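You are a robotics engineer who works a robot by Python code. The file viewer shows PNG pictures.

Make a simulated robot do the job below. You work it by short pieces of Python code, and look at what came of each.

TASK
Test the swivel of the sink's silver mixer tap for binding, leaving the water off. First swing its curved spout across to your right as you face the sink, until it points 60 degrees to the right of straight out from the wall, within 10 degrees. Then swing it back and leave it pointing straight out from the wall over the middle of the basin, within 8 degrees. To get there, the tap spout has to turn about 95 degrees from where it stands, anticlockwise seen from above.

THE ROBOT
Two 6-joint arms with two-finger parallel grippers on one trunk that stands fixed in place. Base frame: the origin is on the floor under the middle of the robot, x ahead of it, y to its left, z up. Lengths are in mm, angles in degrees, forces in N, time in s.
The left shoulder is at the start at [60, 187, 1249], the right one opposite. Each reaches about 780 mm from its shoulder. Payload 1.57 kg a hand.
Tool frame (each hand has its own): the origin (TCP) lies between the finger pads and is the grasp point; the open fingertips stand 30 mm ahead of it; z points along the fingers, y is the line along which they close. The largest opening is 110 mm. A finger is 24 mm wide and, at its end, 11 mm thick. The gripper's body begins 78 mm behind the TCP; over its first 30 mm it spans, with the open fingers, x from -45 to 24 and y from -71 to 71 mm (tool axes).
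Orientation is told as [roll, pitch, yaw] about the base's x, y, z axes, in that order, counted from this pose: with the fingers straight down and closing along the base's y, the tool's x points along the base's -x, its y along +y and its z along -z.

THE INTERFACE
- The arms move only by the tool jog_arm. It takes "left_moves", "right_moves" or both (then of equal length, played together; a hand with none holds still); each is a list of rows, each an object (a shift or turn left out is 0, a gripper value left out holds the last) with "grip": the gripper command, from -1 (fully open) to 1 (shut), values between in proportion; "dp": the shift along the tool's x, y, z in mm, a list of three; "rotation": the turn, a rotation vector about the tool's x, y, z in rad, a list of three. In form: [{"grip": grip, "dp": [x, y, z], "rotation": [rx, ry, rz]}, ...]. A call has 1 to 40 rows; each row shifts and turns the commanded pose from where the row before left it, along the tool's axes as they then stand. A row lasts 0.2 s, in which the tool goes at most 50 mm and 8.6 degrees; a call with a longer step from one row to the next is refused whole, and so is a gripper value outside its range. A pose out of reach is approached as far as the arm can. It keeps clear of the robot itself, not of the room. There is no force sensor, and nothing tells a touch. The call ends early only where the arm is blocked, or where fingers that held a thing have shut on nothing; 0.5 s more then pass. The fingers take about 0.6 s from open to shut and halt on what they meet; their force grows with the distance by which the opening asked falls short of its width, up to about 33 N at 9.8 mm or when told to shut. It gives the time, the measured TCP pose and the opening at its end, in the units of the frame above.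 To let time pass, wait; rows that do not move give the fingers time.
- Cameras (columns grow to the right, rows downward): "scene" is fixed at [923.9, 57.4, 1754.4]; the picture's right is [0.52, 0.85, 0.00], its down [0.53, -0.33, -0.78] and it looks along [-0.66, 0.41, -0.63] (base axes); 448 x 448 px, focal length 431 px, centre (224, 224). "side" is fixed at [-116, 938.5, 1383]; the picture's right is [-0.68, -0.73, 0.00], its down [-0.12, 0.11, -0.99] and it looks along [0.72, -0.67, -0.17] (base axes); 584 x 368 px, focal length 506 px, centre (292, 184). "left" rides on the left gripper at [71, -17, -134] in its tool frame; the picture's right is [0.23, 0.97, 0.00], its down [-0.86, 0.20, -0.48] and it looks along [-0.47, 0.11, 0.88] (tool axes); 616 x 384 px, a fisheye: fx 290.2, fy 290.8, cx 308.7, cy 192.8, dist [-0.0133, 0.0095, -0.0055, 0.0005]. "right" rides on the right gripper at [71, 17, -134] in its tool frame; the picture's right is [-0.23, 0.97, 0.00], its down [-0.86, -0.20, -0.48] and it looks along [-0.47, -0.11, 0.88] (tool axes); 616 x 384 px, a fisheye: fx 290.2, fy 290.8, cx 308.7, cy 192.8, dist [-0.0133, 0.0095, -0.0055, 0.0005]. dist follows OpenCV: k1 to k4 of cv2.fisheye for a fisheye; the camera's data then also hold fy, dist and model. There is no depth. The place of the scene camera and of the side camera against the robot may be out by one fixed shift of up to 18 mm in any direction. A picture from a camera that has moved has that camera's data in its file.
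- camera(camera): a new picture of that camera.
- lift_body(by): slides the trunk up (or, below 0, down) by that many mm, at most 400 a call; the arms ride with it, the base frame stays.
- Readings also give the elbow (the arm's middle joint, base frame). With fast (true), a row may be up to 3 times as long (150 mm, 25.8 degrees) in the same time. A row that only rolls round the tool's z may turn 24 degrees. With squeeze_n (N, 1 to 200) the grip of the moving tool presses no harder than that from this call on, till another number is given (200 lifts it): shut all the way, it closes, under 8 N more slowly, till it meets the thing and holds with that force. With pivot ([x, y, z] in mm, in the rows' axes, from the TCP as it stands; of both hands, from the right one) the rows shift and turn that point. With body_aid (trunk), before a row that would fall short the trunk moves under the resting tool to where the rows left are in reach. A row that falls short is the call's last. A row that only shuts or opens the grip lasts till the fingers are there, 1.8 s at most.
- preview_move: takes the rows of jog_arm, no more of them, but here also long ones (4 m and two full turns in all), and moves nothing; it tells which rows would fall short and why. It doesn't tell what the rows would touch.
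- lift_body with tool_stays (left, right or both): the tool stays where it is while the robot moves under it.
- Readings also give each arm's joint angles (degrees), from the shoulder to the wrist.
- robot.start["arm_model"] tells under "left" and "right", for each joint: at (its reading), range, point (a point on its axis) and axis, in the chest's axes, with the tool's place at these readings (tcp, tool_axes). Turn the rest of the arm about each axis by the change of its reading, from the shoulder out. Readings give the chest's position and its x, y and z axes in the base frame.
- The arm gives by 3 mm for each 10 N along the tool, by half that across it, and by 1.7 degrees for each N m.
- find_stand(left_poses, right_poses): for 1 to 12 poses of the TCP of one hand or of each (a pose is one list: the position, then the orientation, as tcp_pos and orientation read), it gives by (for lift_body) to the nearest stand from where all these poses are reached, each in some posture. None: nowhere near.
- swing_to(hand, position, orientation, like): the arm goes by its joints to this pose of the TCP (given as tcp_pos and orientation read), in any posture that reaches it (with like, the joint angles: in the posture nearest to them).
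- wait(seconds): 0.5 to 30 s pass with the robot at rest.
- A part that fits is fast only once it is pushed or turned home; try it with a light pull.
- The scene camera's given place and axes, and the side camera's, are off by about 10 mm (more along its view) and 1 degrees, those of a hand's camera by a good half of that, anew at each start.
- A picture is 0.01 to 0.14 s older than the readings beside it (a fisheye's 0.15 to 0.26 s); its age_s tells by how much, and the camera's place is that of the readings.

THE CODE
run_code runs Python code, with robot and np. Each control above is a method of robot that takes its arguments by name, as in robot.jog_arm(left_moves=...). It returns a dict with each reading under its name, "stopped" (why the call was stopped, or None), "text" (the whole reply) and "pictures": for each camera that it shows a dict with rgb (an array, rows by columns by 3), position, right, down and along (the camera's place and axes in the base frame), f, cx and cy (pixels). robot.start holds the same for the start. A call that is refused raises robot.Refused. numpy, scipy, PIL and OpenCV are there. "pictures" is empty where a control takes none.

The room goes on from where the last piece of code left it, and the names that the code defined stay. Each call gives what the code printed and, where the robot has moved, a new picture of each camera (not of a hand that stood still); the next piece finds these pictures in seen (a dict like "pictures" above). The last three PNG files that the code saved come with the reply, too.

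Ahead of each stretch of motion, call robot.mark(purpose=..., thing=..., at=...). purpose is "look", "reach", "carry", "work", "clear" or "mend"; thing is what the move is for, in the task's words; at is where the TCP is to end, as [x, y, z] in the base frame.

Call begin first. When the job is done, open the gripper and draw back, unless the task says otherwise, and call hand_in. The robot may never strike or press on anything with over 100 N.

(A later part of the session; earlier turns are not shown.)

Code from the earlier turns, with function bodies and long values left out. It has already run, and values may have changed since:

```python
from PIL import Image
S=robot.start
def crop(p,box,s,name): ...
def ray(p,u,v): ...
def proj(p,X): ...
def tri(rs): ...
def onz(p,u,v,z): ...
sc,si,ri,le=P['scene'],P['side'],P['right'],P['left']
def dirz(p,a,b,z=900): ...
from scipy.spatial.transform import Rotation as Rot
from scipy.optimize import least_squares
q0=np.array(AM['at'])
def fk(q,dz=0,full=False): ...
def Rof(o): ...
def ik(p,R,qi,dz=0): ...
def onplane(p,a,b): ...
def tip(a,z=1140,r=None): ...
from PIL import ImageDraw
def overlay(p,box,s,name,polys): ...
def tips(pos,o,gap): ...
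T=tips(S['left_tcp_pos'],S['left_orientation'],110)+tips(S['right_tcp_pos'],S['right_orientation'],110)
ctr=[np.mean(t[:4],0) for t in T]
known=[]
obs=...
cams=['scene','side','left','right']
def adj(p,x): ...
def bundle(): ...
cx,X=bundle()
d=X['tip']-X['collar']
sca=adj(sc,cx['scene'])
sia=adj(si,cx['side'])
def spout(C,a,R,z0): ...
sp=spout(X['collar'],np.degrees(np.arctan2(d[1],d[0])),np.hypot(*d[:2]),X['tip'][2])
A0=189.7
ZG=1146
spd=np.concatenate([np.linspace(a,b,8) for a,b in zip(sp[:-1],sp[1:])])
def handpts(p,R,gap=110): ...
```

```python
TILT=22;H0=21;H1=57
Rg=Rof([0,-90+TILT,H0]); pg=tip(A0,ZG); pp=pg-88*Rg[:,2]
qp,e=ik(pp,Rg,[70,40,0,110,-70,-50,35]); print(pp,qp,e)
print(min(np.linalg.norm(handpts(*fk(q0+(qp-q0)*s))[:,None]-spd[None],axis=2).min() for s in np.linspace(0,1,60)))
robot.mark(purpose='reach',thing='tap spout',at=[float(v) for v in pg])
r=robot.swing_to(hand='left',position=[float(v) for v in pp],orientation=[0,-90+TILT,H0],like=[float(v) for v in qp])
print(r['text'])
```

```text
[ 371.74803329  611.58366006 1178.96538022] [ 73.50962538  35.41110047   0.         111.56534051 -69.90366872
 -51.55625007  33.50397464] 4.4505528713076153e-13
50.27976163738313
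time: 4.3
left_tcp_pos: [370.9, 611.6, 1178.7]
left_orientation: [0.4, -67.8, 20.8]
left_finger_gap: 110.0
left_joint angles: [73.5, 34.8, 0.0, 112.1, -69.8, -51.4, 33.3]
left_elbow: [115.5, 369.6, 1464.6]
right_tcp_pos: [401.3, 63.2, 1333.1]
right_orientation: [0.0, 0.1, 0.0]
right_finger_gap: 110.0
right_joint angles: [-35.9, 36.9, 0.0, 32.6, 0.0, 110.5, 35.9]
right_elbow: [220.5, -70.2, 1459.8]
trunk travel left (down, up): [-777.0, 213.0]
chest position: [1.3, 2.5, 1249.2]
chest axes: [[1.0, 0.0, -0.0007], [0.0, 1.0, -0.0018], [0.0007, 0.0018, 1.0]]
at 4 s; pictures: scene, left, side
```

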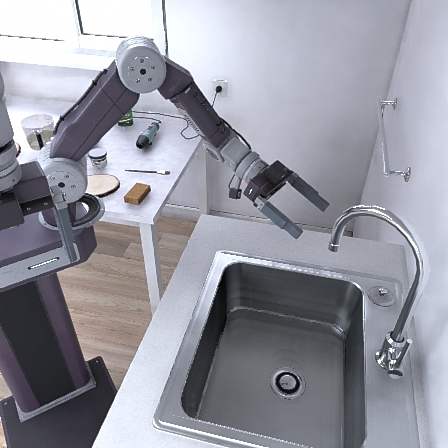

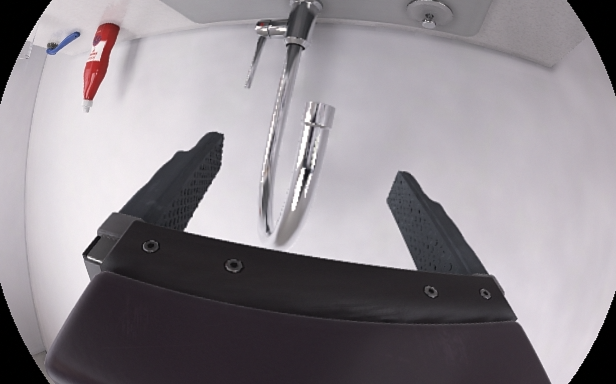

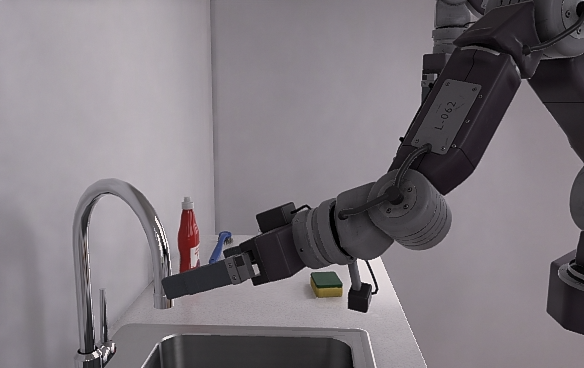

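```python
P1=dict(seen); r1=r
T1=tips(r['left_tcp_pos'],r['left_orientation'],110)
overlay(adj(P1['scene'],cx['scene']),(270,180,360,260),10,'a.png',T1+[sp])
overlay(adj(P1['side'],cx['side']),(140,250,230,320),10,'b.png',T1+[sp])
overlay(adj(P1['left'],cx['left']),(190,0,450,260),4,'c.png',T1+[sp]+[[X[k]] for k in ('lever','plug')])
```

```text
at 4 s; pictures: a.png, b.png, c.png
```

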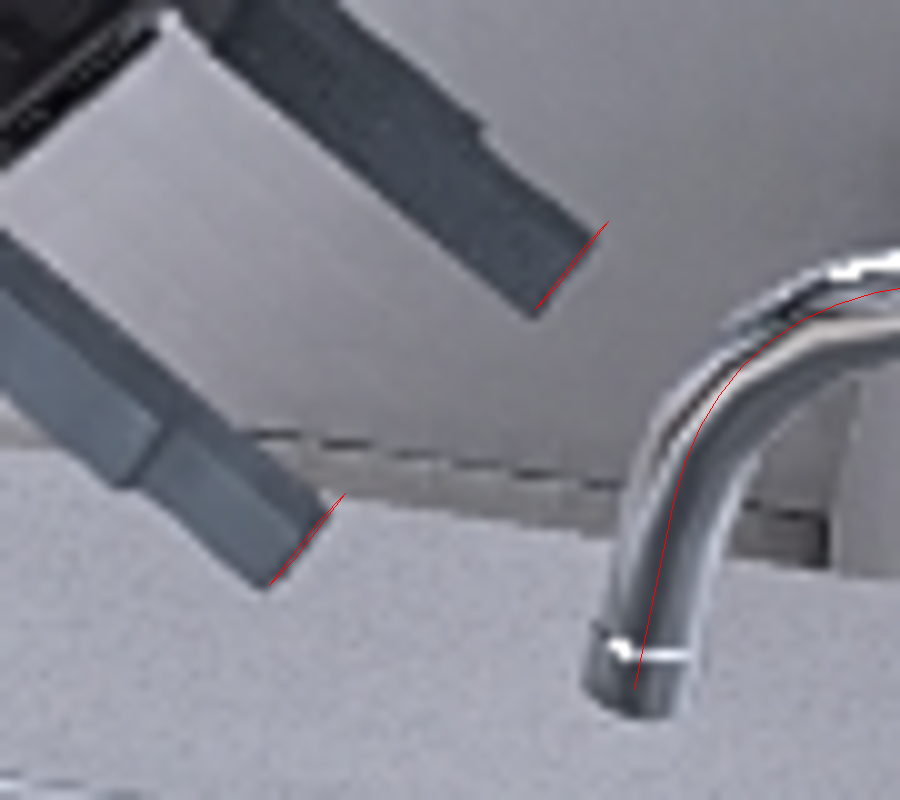

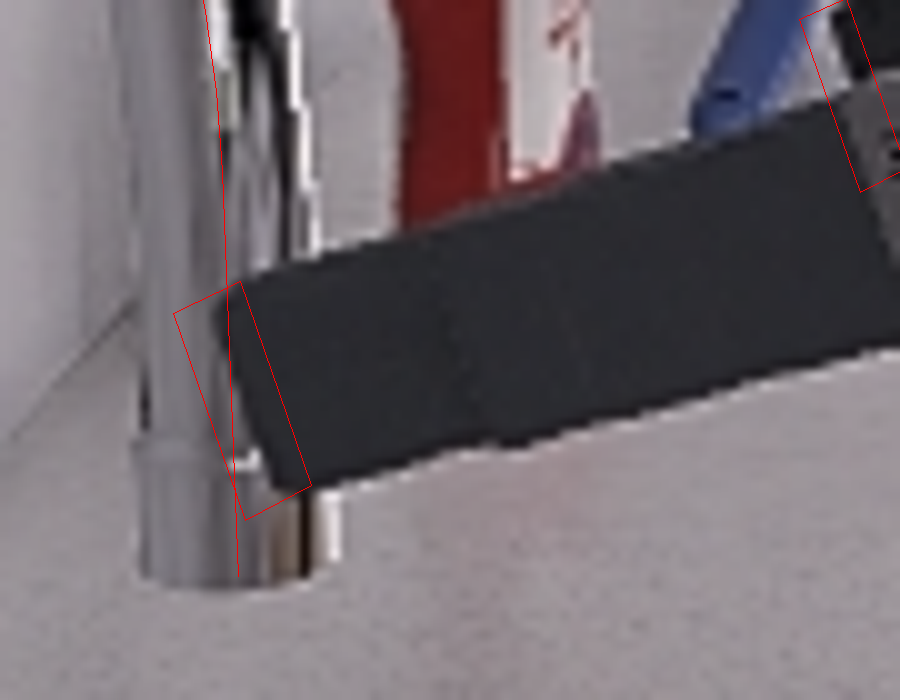

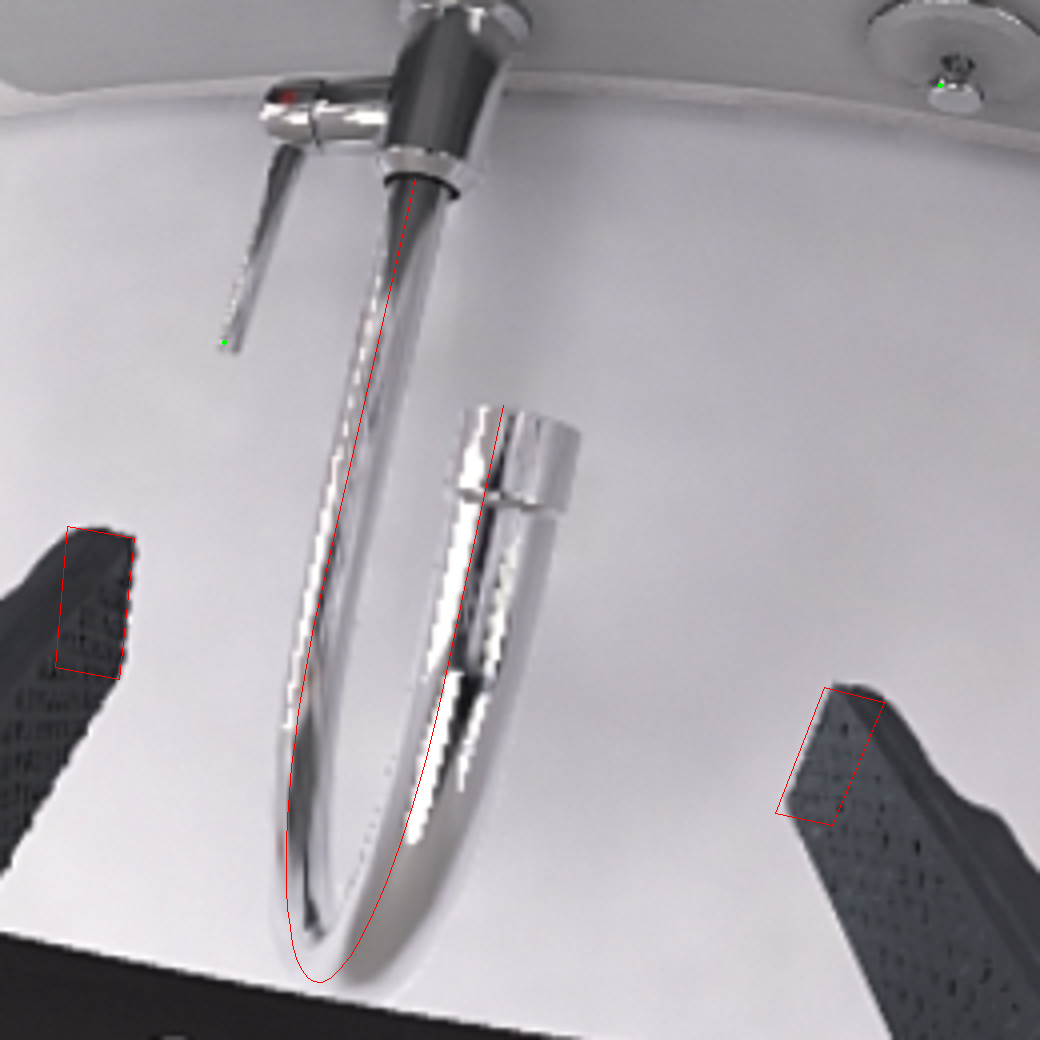

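```python
l1=P1['left']
obs['tip'].append(('left',l1,190+523/4,418/4)); obs['collar'].append(('left',l1,190+421/4,188/4)); obs['lever'].append(('left',l1,190+229/4,350/4)); obs['plug'].append(('left',l1,190+956/4,96/4))
c1=[np.mean(t[:4],0) for t in T1]
for i,off in [(0,(-.2,.8)),(1,(-.5,.5))]: known.append(('scene',sc,c1[i],proj(sca,c1[i])[0]+off))
for i,off in [(0,(2.8,-1.2)),(1,(2.2,-.8))]: known.append(('side',si,c1[i],proj(sia,c1[i])[0]+off))
la=adj(l1,cx['left'])
for i,off in [(0,(1.0,-1)),(1,(.8,-.5))]: known.append(('left',l1,c1[i],proj(la,c1[i])[0]+off))
cx,X=bundle()
sca=adj(sc,cx['scene']); sia=adj(si,cx['side'])
d=X['tip']-X['collar'];C=X['collar'][:2].copy();RAD=np.hypot(*d[:2]);A0=np.degrees(np.arctan2(d[1],d[0]))%360;print(C,RAD,A0)
ZT=X['tip'][2]; ZG=ZT+36
def rows(p,R,way):
    out=[]
    for pn,Rn,g in way:
        row={'dp':[float(v) for v in R.T@(pn-p)],'rotation':[float(v) for v in Rot.from_matrix(R.T@Rn).as_rotvec()]}
        if g is not None: row['grip']=float(g)
        out.append(row);p,R=pn,Rn
    return out
def cur(r): return np.array(r['left_tcp_pos']),Rof(r['left_orientation'])
p,R=cur(r); pg=tip(A0,ZG)
way=[(p+(pg-p)*s,Rg,g) for s,g in [(.2,-.8),(.5,-.5),(.8,-.2),(1,0)]]
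def pose(a): return tip(a,ZG),Rof([0,-90+TILT,H0+(H1-H0)*(a-A0)/95])
arc=[(*pose(a),None) for a in np.linspace(A0,286,21)[1:]]
print(pg,robot.preview_move(left_moves=rows(p,R,way+arc))['text'])
```

```text
scene [ 5.32  4.2  12.11  0.27  0.35 -0.31]
side [-3.88  4.25  3.42 -0.06 -0.04 -0.26]
left [-2.1   1.43 -0.86  0.06  0.39  0.2 ]
right [-2.12  1.51 -7.11 -0.11  0.34 -0.84]
tip [ 446.8  645.1 1113.8] [1.5 0.9 0.9]
collar [635.6 677.  992.9] [2.  1.3 1.6]
lever [ 680.7  630.4 1065.2] [2.  1.3 1.5]
drain [489.2 529.9 740.9] [2.6 3.2 5.4]
corner [-48.7 581.3 907.8] [3.9 3.5 6.8]
back [ 386.6 1025.8  904. ] [3.1 6.1 5.6]
rimNL [128.  541.4 907.9] [2.6 2.7 5. ]
rimNR [498.2 170.8 910. ] [3.3 2.5 3.2]
plug [495.7 806.4 934.1] [2.2 2.9 2.8]
cost 10.844759868779835 2.2382453996894154
[635.61297021 676.9857688 ] 191.49031006812936 189.57448830312316
[ 446.79008276  645.13524249 1149.78296271] every row is in reach
at 4 s; pictures: scene, side
```

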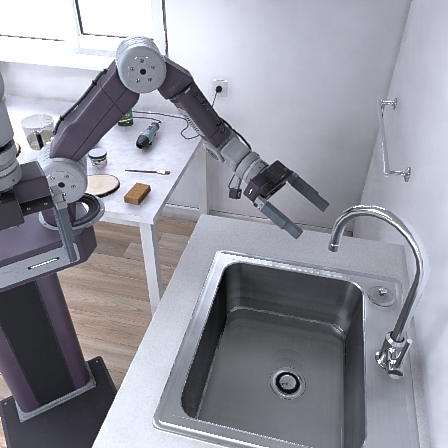

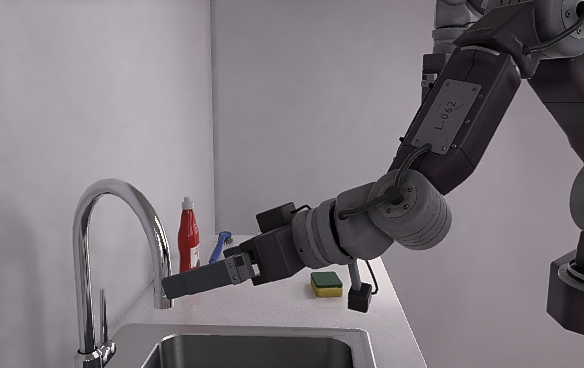

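```python
print('bottle',onz(sia,189,283,905).round(),'glass',onz(sia,271,267,905).round())
robot.mark(purpose='reach',thing='tap spout',at=[float(v) for v in pg])
r=robot.jog_arm(left_moves=rows(p,R,way)+[{'grip':1}],squeeze_n=10)
print(r['text'])
```

```text
bottle [982. 289. 905.] glass [936.  50. 905.]
time: 10.5
left_tcp_pos: [448.0, 643.9, 1148.9]
left_orientation: [0.1, -68.2, 20.7]
left_finger_gap: 22.5
left_joint angles: [64.9, 47.3, 0.0, 94.7, -65.1, -45.3, 36.8]
left_elbow: [163.3, 398.2, 1416.7]
right_tcp_pos: [401.8, 63.4, 1333.1]
right_orientation: [0.0, 0.1, 0.0]
right_finger_gap: 110.0
right_joint angles: [-35.8, 36.9, 0.0, 32.6, 0.0, 110.5, 35.9]
right_elbow: [220.5, -70.2, 1459.8]
left joints allow a turn about the tool's z of: [210.0, -130.0]
trunk travel left (down, up): [-777.0, 213.0]
chest position: [1.8, 2.7, 1249.2]
chest axes: [[1.0, 0.0, -0.001], [0.0, 1.0, -0.002], [0.001, 0.002, 1.0]]
at 11 s; pictures: scene, left, side
```

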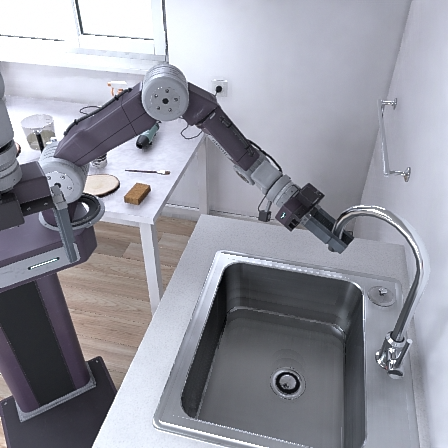

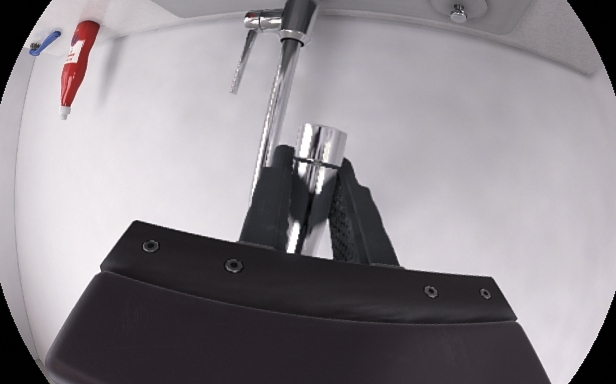

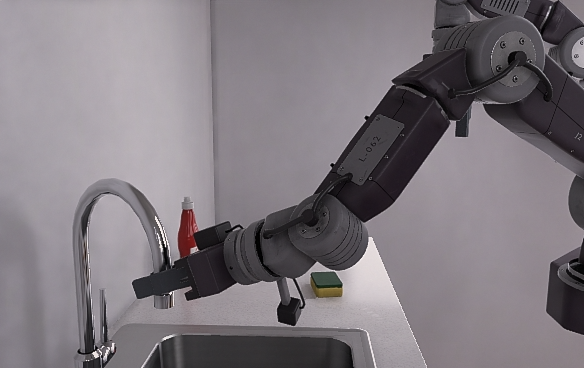

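```python
P2=dict(seen); r2=r
AOUT=224.75; AR=AOUT+60
robot.mark(purpose='work',thing='tap spout',at=[float(v) for v in tip(AR,ZG)])
p,R=cur(r)
r=robot.jog_arm(left_moves=rows(p,R,[(*pose(A0+a),None) for a in (2,5,8,11,14)]))
print(r['text'],pose(A0+14)[0])
```

```text
time: 12.7
left_tcp_pos: [459.8, 601.8, 1149.8]
left_orientation: [-0.1, -67.6, 26.5]
left_finger_gap: 23.2
left_joint angles: [57.8, 40.6, 0.0, 108.8, -44.7, -43.3, 22.7]
left_elbow: [174.1, 366.1, 1445.5]
right_tcp_pos: [402.9, 63.8, 1333.2]
right_orientation: [-0.1, 0.1, 0.0]
right_finger_gap: 110.0
right_joint angles: [-35.8, 36.7, 0.0, 32.8, 0.0, 110.5, 35.9]
right_elbow: [220.6, -75.1, 1456.6]
left joints allow a turn about the tool's z of: [190.0, -150.0]
trunk travel left (down, up): [-777.0, 213.0]
chest position: [1.9, 4.4, 1249.5]
chest axes: [[1.0, 0.0, -0.0019], [0.0, 1.0, -0.0032], [0.0019, 0.0032, 1.0]] [ 460.1042692   600.40094838 1149.78296271]
at 13 s; pictures: scene, left, side
```

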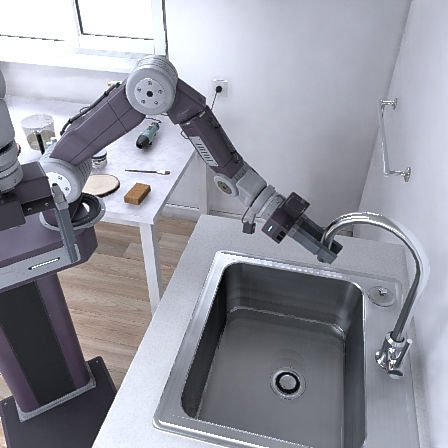

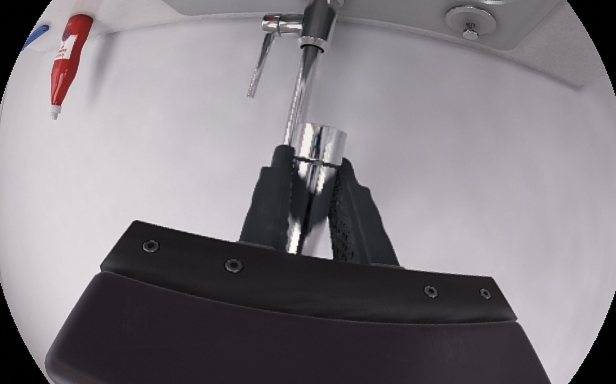

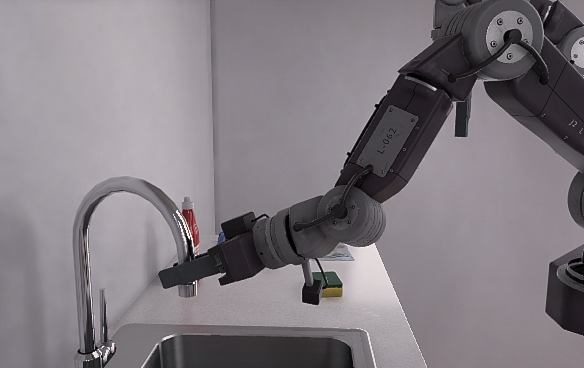

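```python
a1=A0+14
def ramp(a,b,n):
    w=np.ones(n);w[0]=.5;w[-1]=.4;w[-2]=.75
    return a+(b-a)*np.cumsum(w)/w.sum()
r=robot.jog_arm(left_moves=rows(*pose(a1),[(*pose(a),None) for a in ramp(a1,AR+.5,22)]))
print(r['text'],pose(AR+.5)[0])
```

```text
time: 17.6
left_tcp_pos: [680.6, 492.7, 1153.5]
left_orientation: [0.0, -67.6, 57.7]
left_finger_gap: 23.2
left_joint angles: [12.7, 66.9, 0.0, 50.0, 94.0, -41.0, -74.4]
left_elbow: [329.0, 244.0, 1332.1]
right_tcp_pos: [400.3, 63.5, 1333.6]
right_orientation: [0.0, 0.0, 0.0]
right_finger_gap: 110.0
right_joint angles: [-36.0, 37.0, 0.0, 32.6, 0.0, 110.5, 36.1]
right_elbow: [218.3, -72.0, 1457.8]
left joints allow a turn about the tool's z of: [90.0, -240.0]
trunk travel left (down, up): [-777.0, 213.0]
chest position: [-0.1, 0.8, 1249.5]
chest axes: [[1.0, 0.0004, 0.0007], [-0.0004, 1.0, -0.0011], [-0.0007, 0.0011, 1.0]] [ 685.98089902  492.23834501 1149.78296271]
at 18 s; pictures: scene, right, left, side
```

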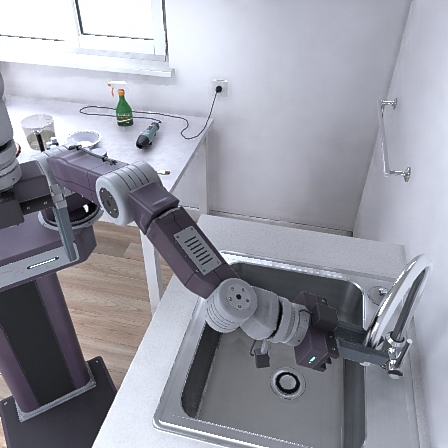

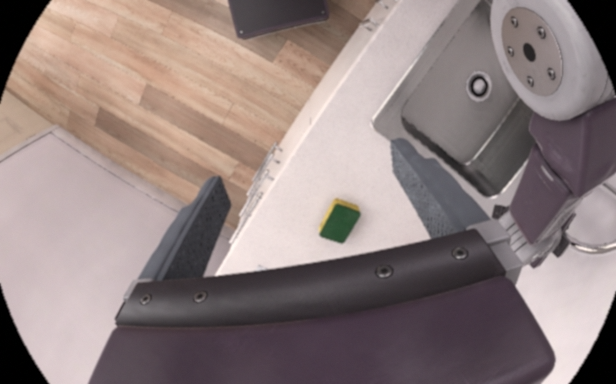

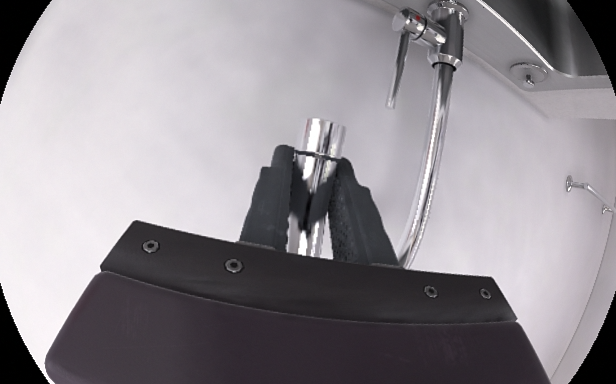

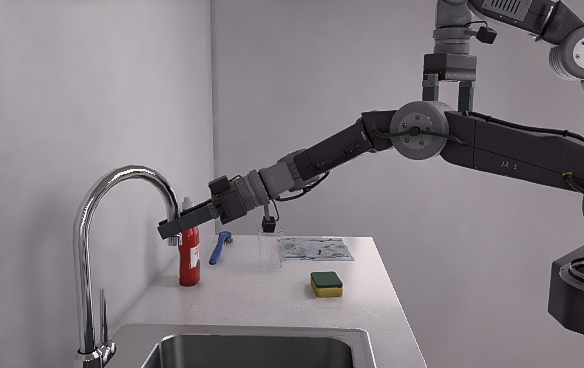

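```python
P3=dict(seen)
p,R=cur(r); print('tcp az',np.degrees(np.arctan2(p[1]-C[1],p[0]-C[0]))%360-AOUT)
overlay(adj(P3['side'],cx['side']),(60,150,220,290),6,'a.png',[spout(C,a,RAD,ZT) for a in (AR-10,AR,AR+10)])
overlay(adj(P3['scene'],cx['scene']),(330,240,448,390),6,'b.png',[spout(C,a,RAD,ZT) for a in (AR-10,AR,AR+10)])
t,e=tri([ray(adj(P3['side'],cx['side']),175,245),ray(adj(P3['left'],cx['left']),327,122)]);print(t,e,np.degrees(np.arctan2(t[1]-C[1],t[0]-C[0]))%360-AOUT,np.hypot(*(t[:2]-C)))
```

```text
tcp az 58.96848755007983
[ 680.7  494.7 1114.6] [0.2, 0.2] 59.14285080720015 187.77897050430516
at 18 s; pictures: a.png, b.png
```

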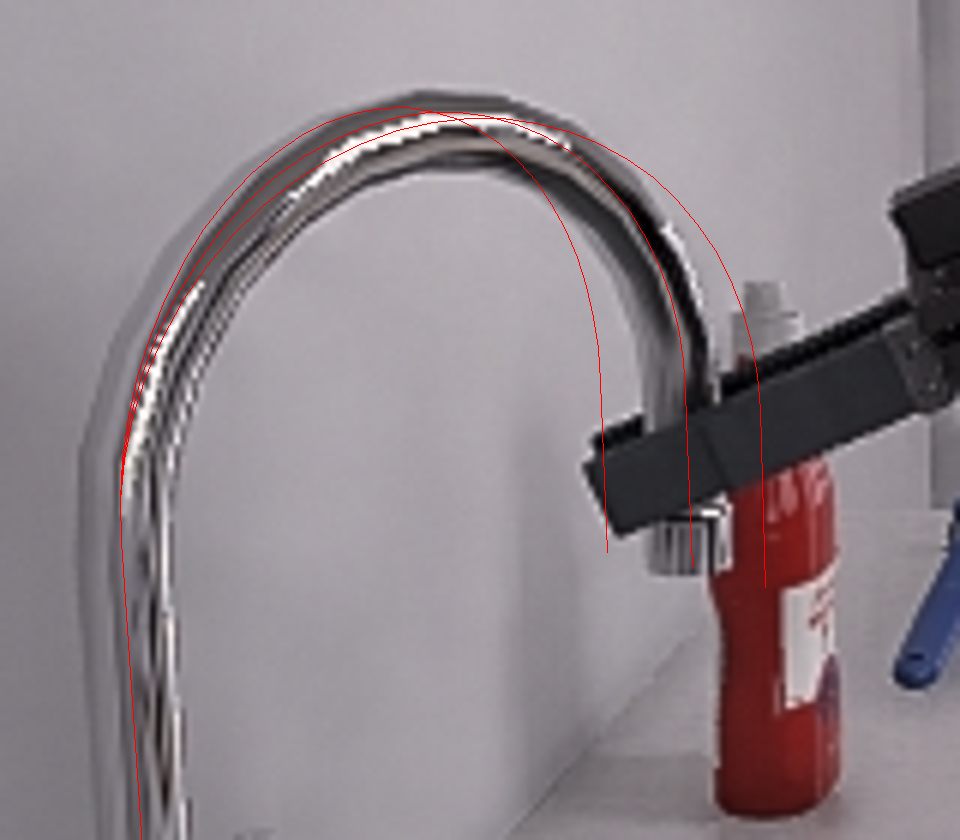

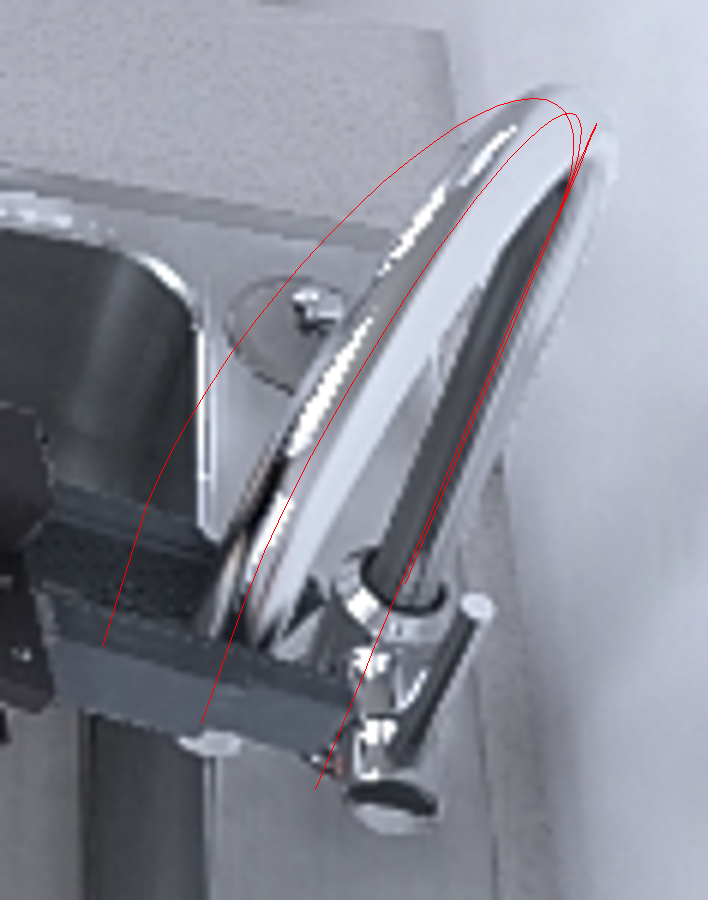

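```python
robot.mark(purpose='work',thing='tap spout',at=[float(v) for v in tip(AOUT,ZG)])
r=robot.jog_arm(left_moves=rows(*pose(AR+.5),[(*pose(a),None) for a in ramp(AR+.5,AOUT-.4,17)]))
print(r['text'],pose(AOUT-.4)[0])
p,R=cur(r); print('tcp az',np.degrees(np.arctan2(p[1]-C[1],p[0]-C[0]))%360-AOUT)
def check():
    a=robot.camera(camera='side')['pictures']['side']; b=robot.camera(camera='scene')['pictures']['scene']
    L=[spout(C,t,RAD,ZT) for t in (AOUT-8,AOUT,AOUT+8)]
    overlay(adj(a,cx['side']),(60,150,260,368),4,'a.png',L);overlay(adj(b,cx['scene']),(290,200,448,400),5,'b.png',L)
check()
```

```text
time: 21.5
left_tcp_pos: [497.0, 540.3, 1154.3]
left_orientation: [0.0, -67.8, 34.2]
left_finger_gap: 23.2
left_joint angles: [42.2, 36.8, 0.0, 117.3, -11.1, -42.2, 5.2]
left_elbow: [207.8, 317.8, 1457.2]
right_tcp_pos: [402.6, 61.1, 1333.0]
right_orientation: [0.0, 0.0, 0.0]
right_finger_gap: 110.0
right_joint angles: [-36.1, 37.0, 0.0, 32.5, 0.0, 110.5, 36.1]
right_elbow: [221.4, -70.2, 1459.1]
left joints allow a turn about the tool's z of: [170.0, -160.0]
trunk travel left (down, up): [-777.0, 213.0]
chest position: [0.1, 0.8, 1248.1]
chest axes: [[1.0, 0.0, -0.0004], [0.0, 1.0, -0.0004], [0.0004, 0.0004, 1.0]] [ 498.68150885  543.12646304 1149.78296271]
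tcp az -0.15108684667944772
at 22 s; pictures: scene, left, side, a.png, b.png
```

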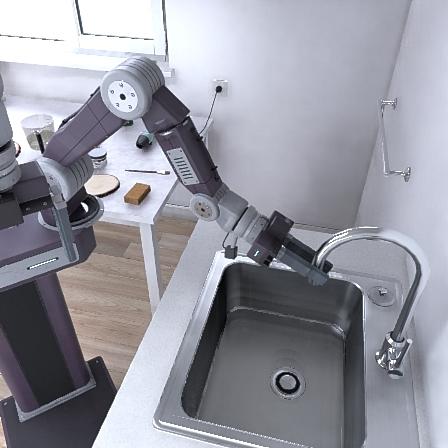

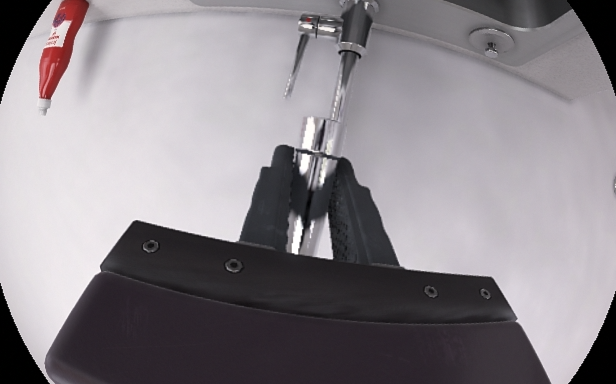

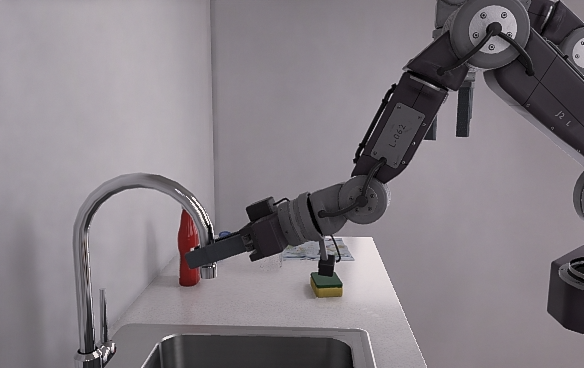

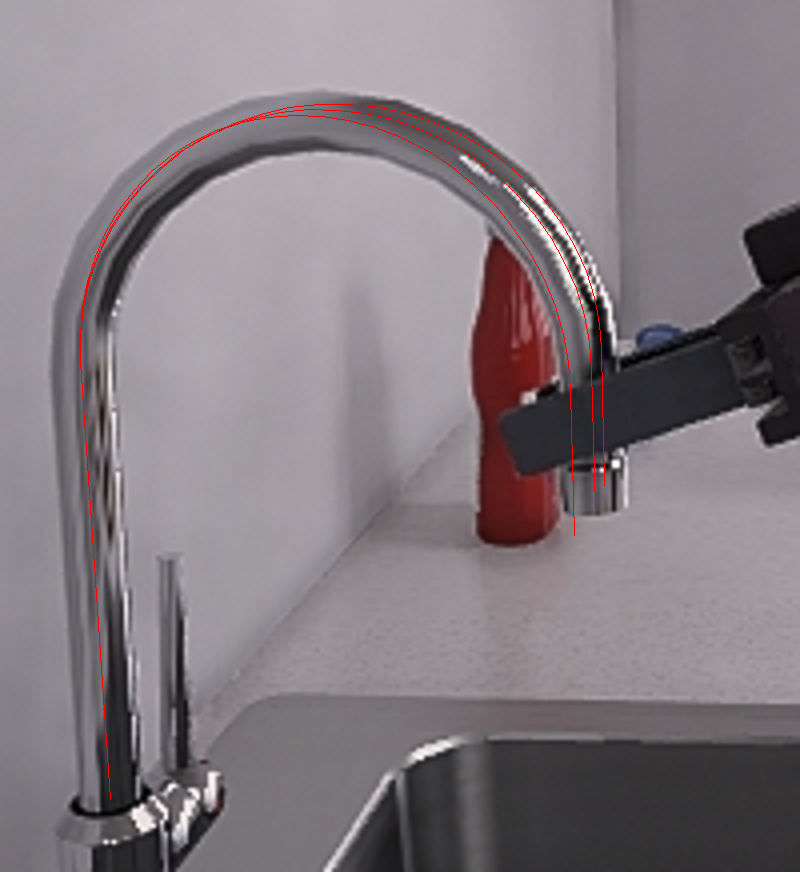

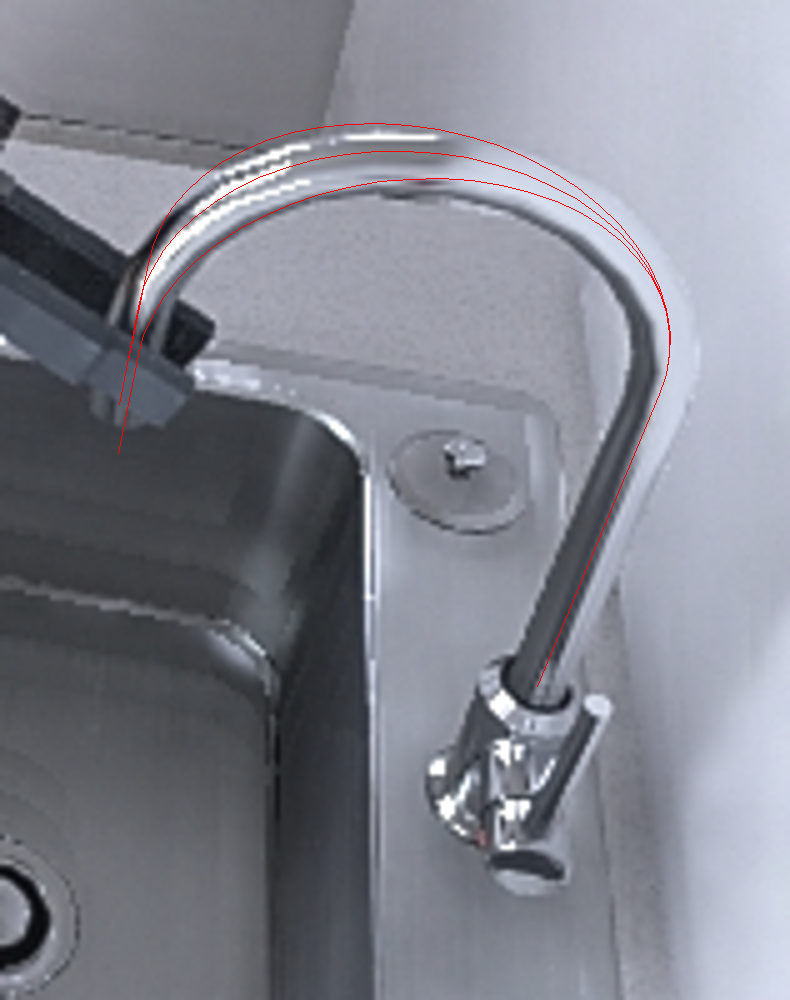

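```python
p,R=cur(r)
back=[{'grip':-.2},{'grip':-1,'dp':[0,0,-20]},{'dp':[0,0,-35]},{'dp':[0,0,-40]},{'dp':[0,0,-30]},{'dp':[0,0,-15]}]
pv=robot.preview_move(left_moves=back)['text'];print(pv, ik(p-140*R[:,2],R,r['left_joint angles']))
if 'every row is in reach' in pv:
    robot.mark(purpose='clear',thing='tap spout',at=[float(v) for v in p-140*R[:,2]])
    r=robot.jog_arm(left_moves=back);print(r['text']);check()
```

```text
left hand would fall short: row 6 (row 6: joint 3 at its end (1 is at the shoulder); short by 4.0 mm and 0.0 degrees; the last pose is in reach with the trunk moved by -50.0 mm; with body_aid the robot looks for a place from which the rows are in reach) (array([ 46.91817253,  11.42106886,   0.        , 147.        ,
       -16.457335  , -46.50330513,   6.53699071]), np.float64(2.4355901027213487))
at 22 s; pictures: scene, side
```

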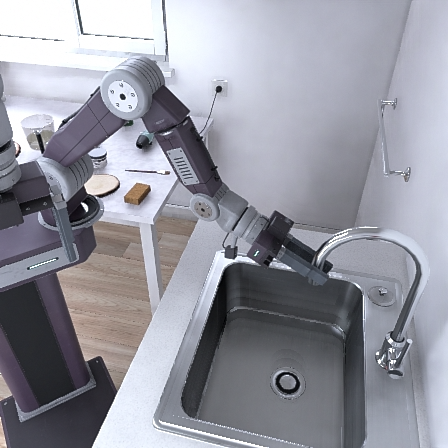

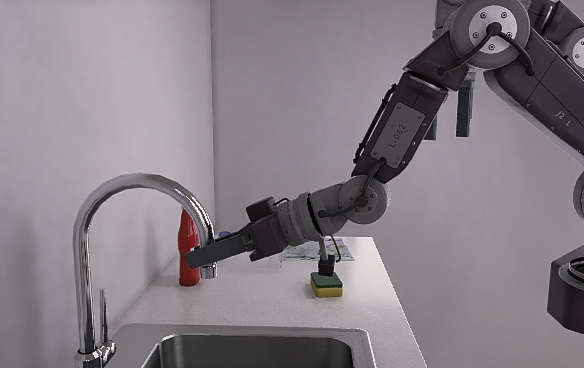

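```python
back=[{'grip':-.2},{'grip':-1,'dp':[0,0,-20]},{'dp':[0,0,-35]},{'dp':[-5,0,-35]},{'dp':[-10,0,-20]},{'dp':[-5,0,-10]}]
pv=robot.preview_move(left_moves=back)['text'];print(pv)
if 'every row is in reach' in pv:
    robot.mark(purpose='clear',thing='tap spout',at=[float(v) for v in p+R@np.array([-20,0,-120])])
    r=robot.jog_arm(left_moves=back);print(r['text']);check()
```

```text
every row is in reach
time: 24.4
left_tcp_pos: [415.3, 486.1, 1215.9]
left_orientation: [-0.4, -67.6, 34.4]
left_finger_gap: 109.8
left_joint angles: [45.9, 13.0, 0.0, 140.6, -16.5, -42.1, 7.9]
left_elbow: [127.3, 257.6, 1518.0]
right_tcp_pos: [402.4, 62.2, 1332.2]
right_orientation: [0.0, 0.1, 0.0]
right_finger_gap: 110.0
right_joint angles: [-36.0, 36.9, 0.0, 32.6, 0.0, 110.5, 36.0]
right_elbow: [220.7, -70.2, 1458.3]
left joints allow a turn about the tool's z of: [180.0, -160.0]
trunk travel left (down, up): [-777.0, 213.0]
chest position: [0.5, 1.4, 1248.8]
chest axes: [[1.0, 0.0, -0.0009], [0.0, 1.0, -0.0014], [0.0009, 0.0014, 1.0]]
at 24 s; pictures: scene, left, side, a.png, b.png
```

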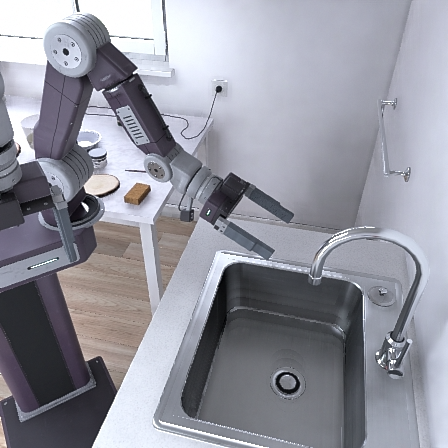

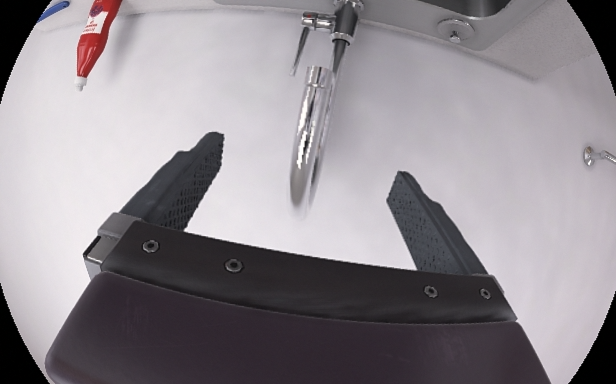

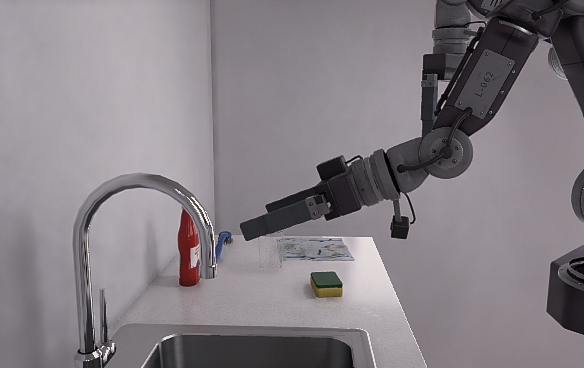

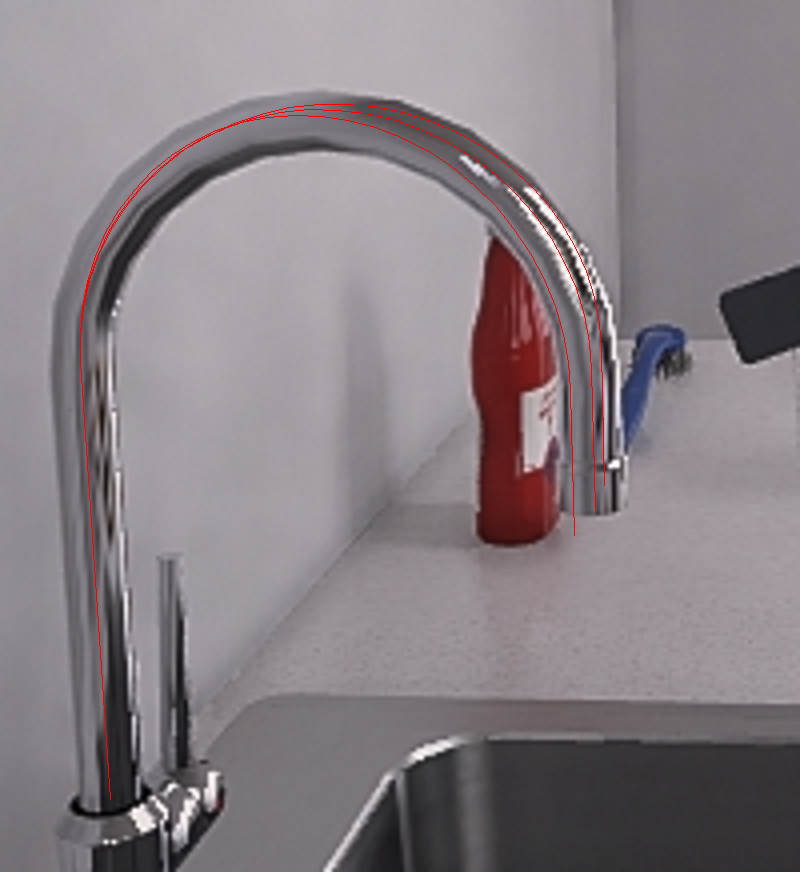

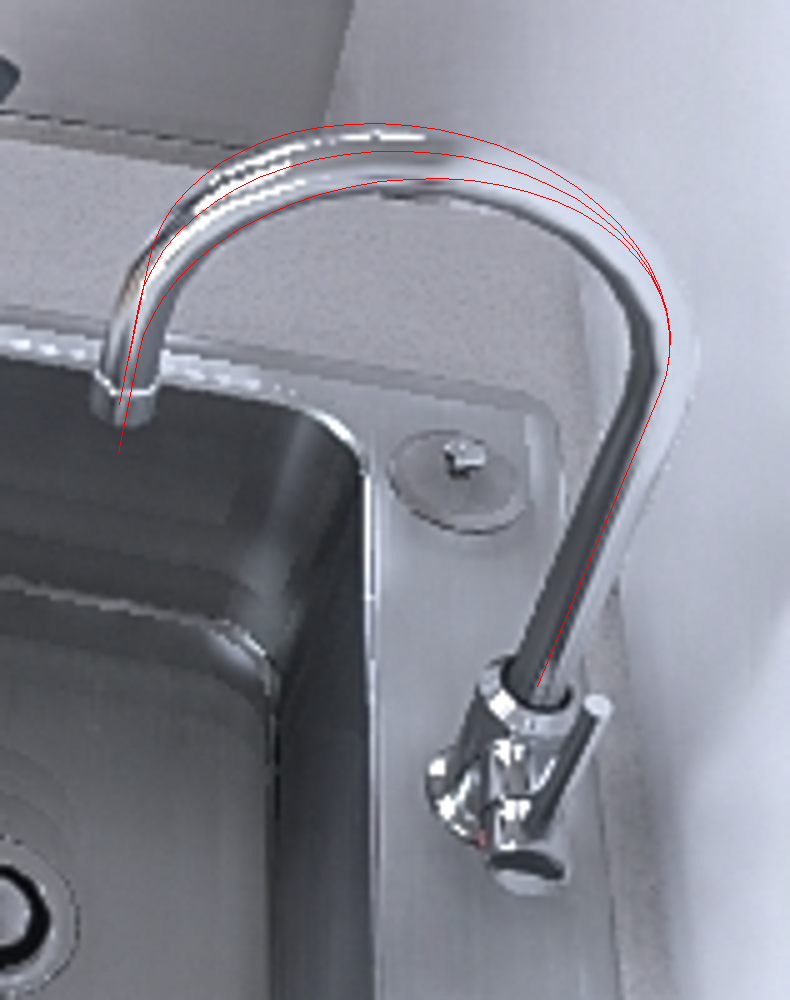

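Request:
hand_in()

```text
Handed in.
```

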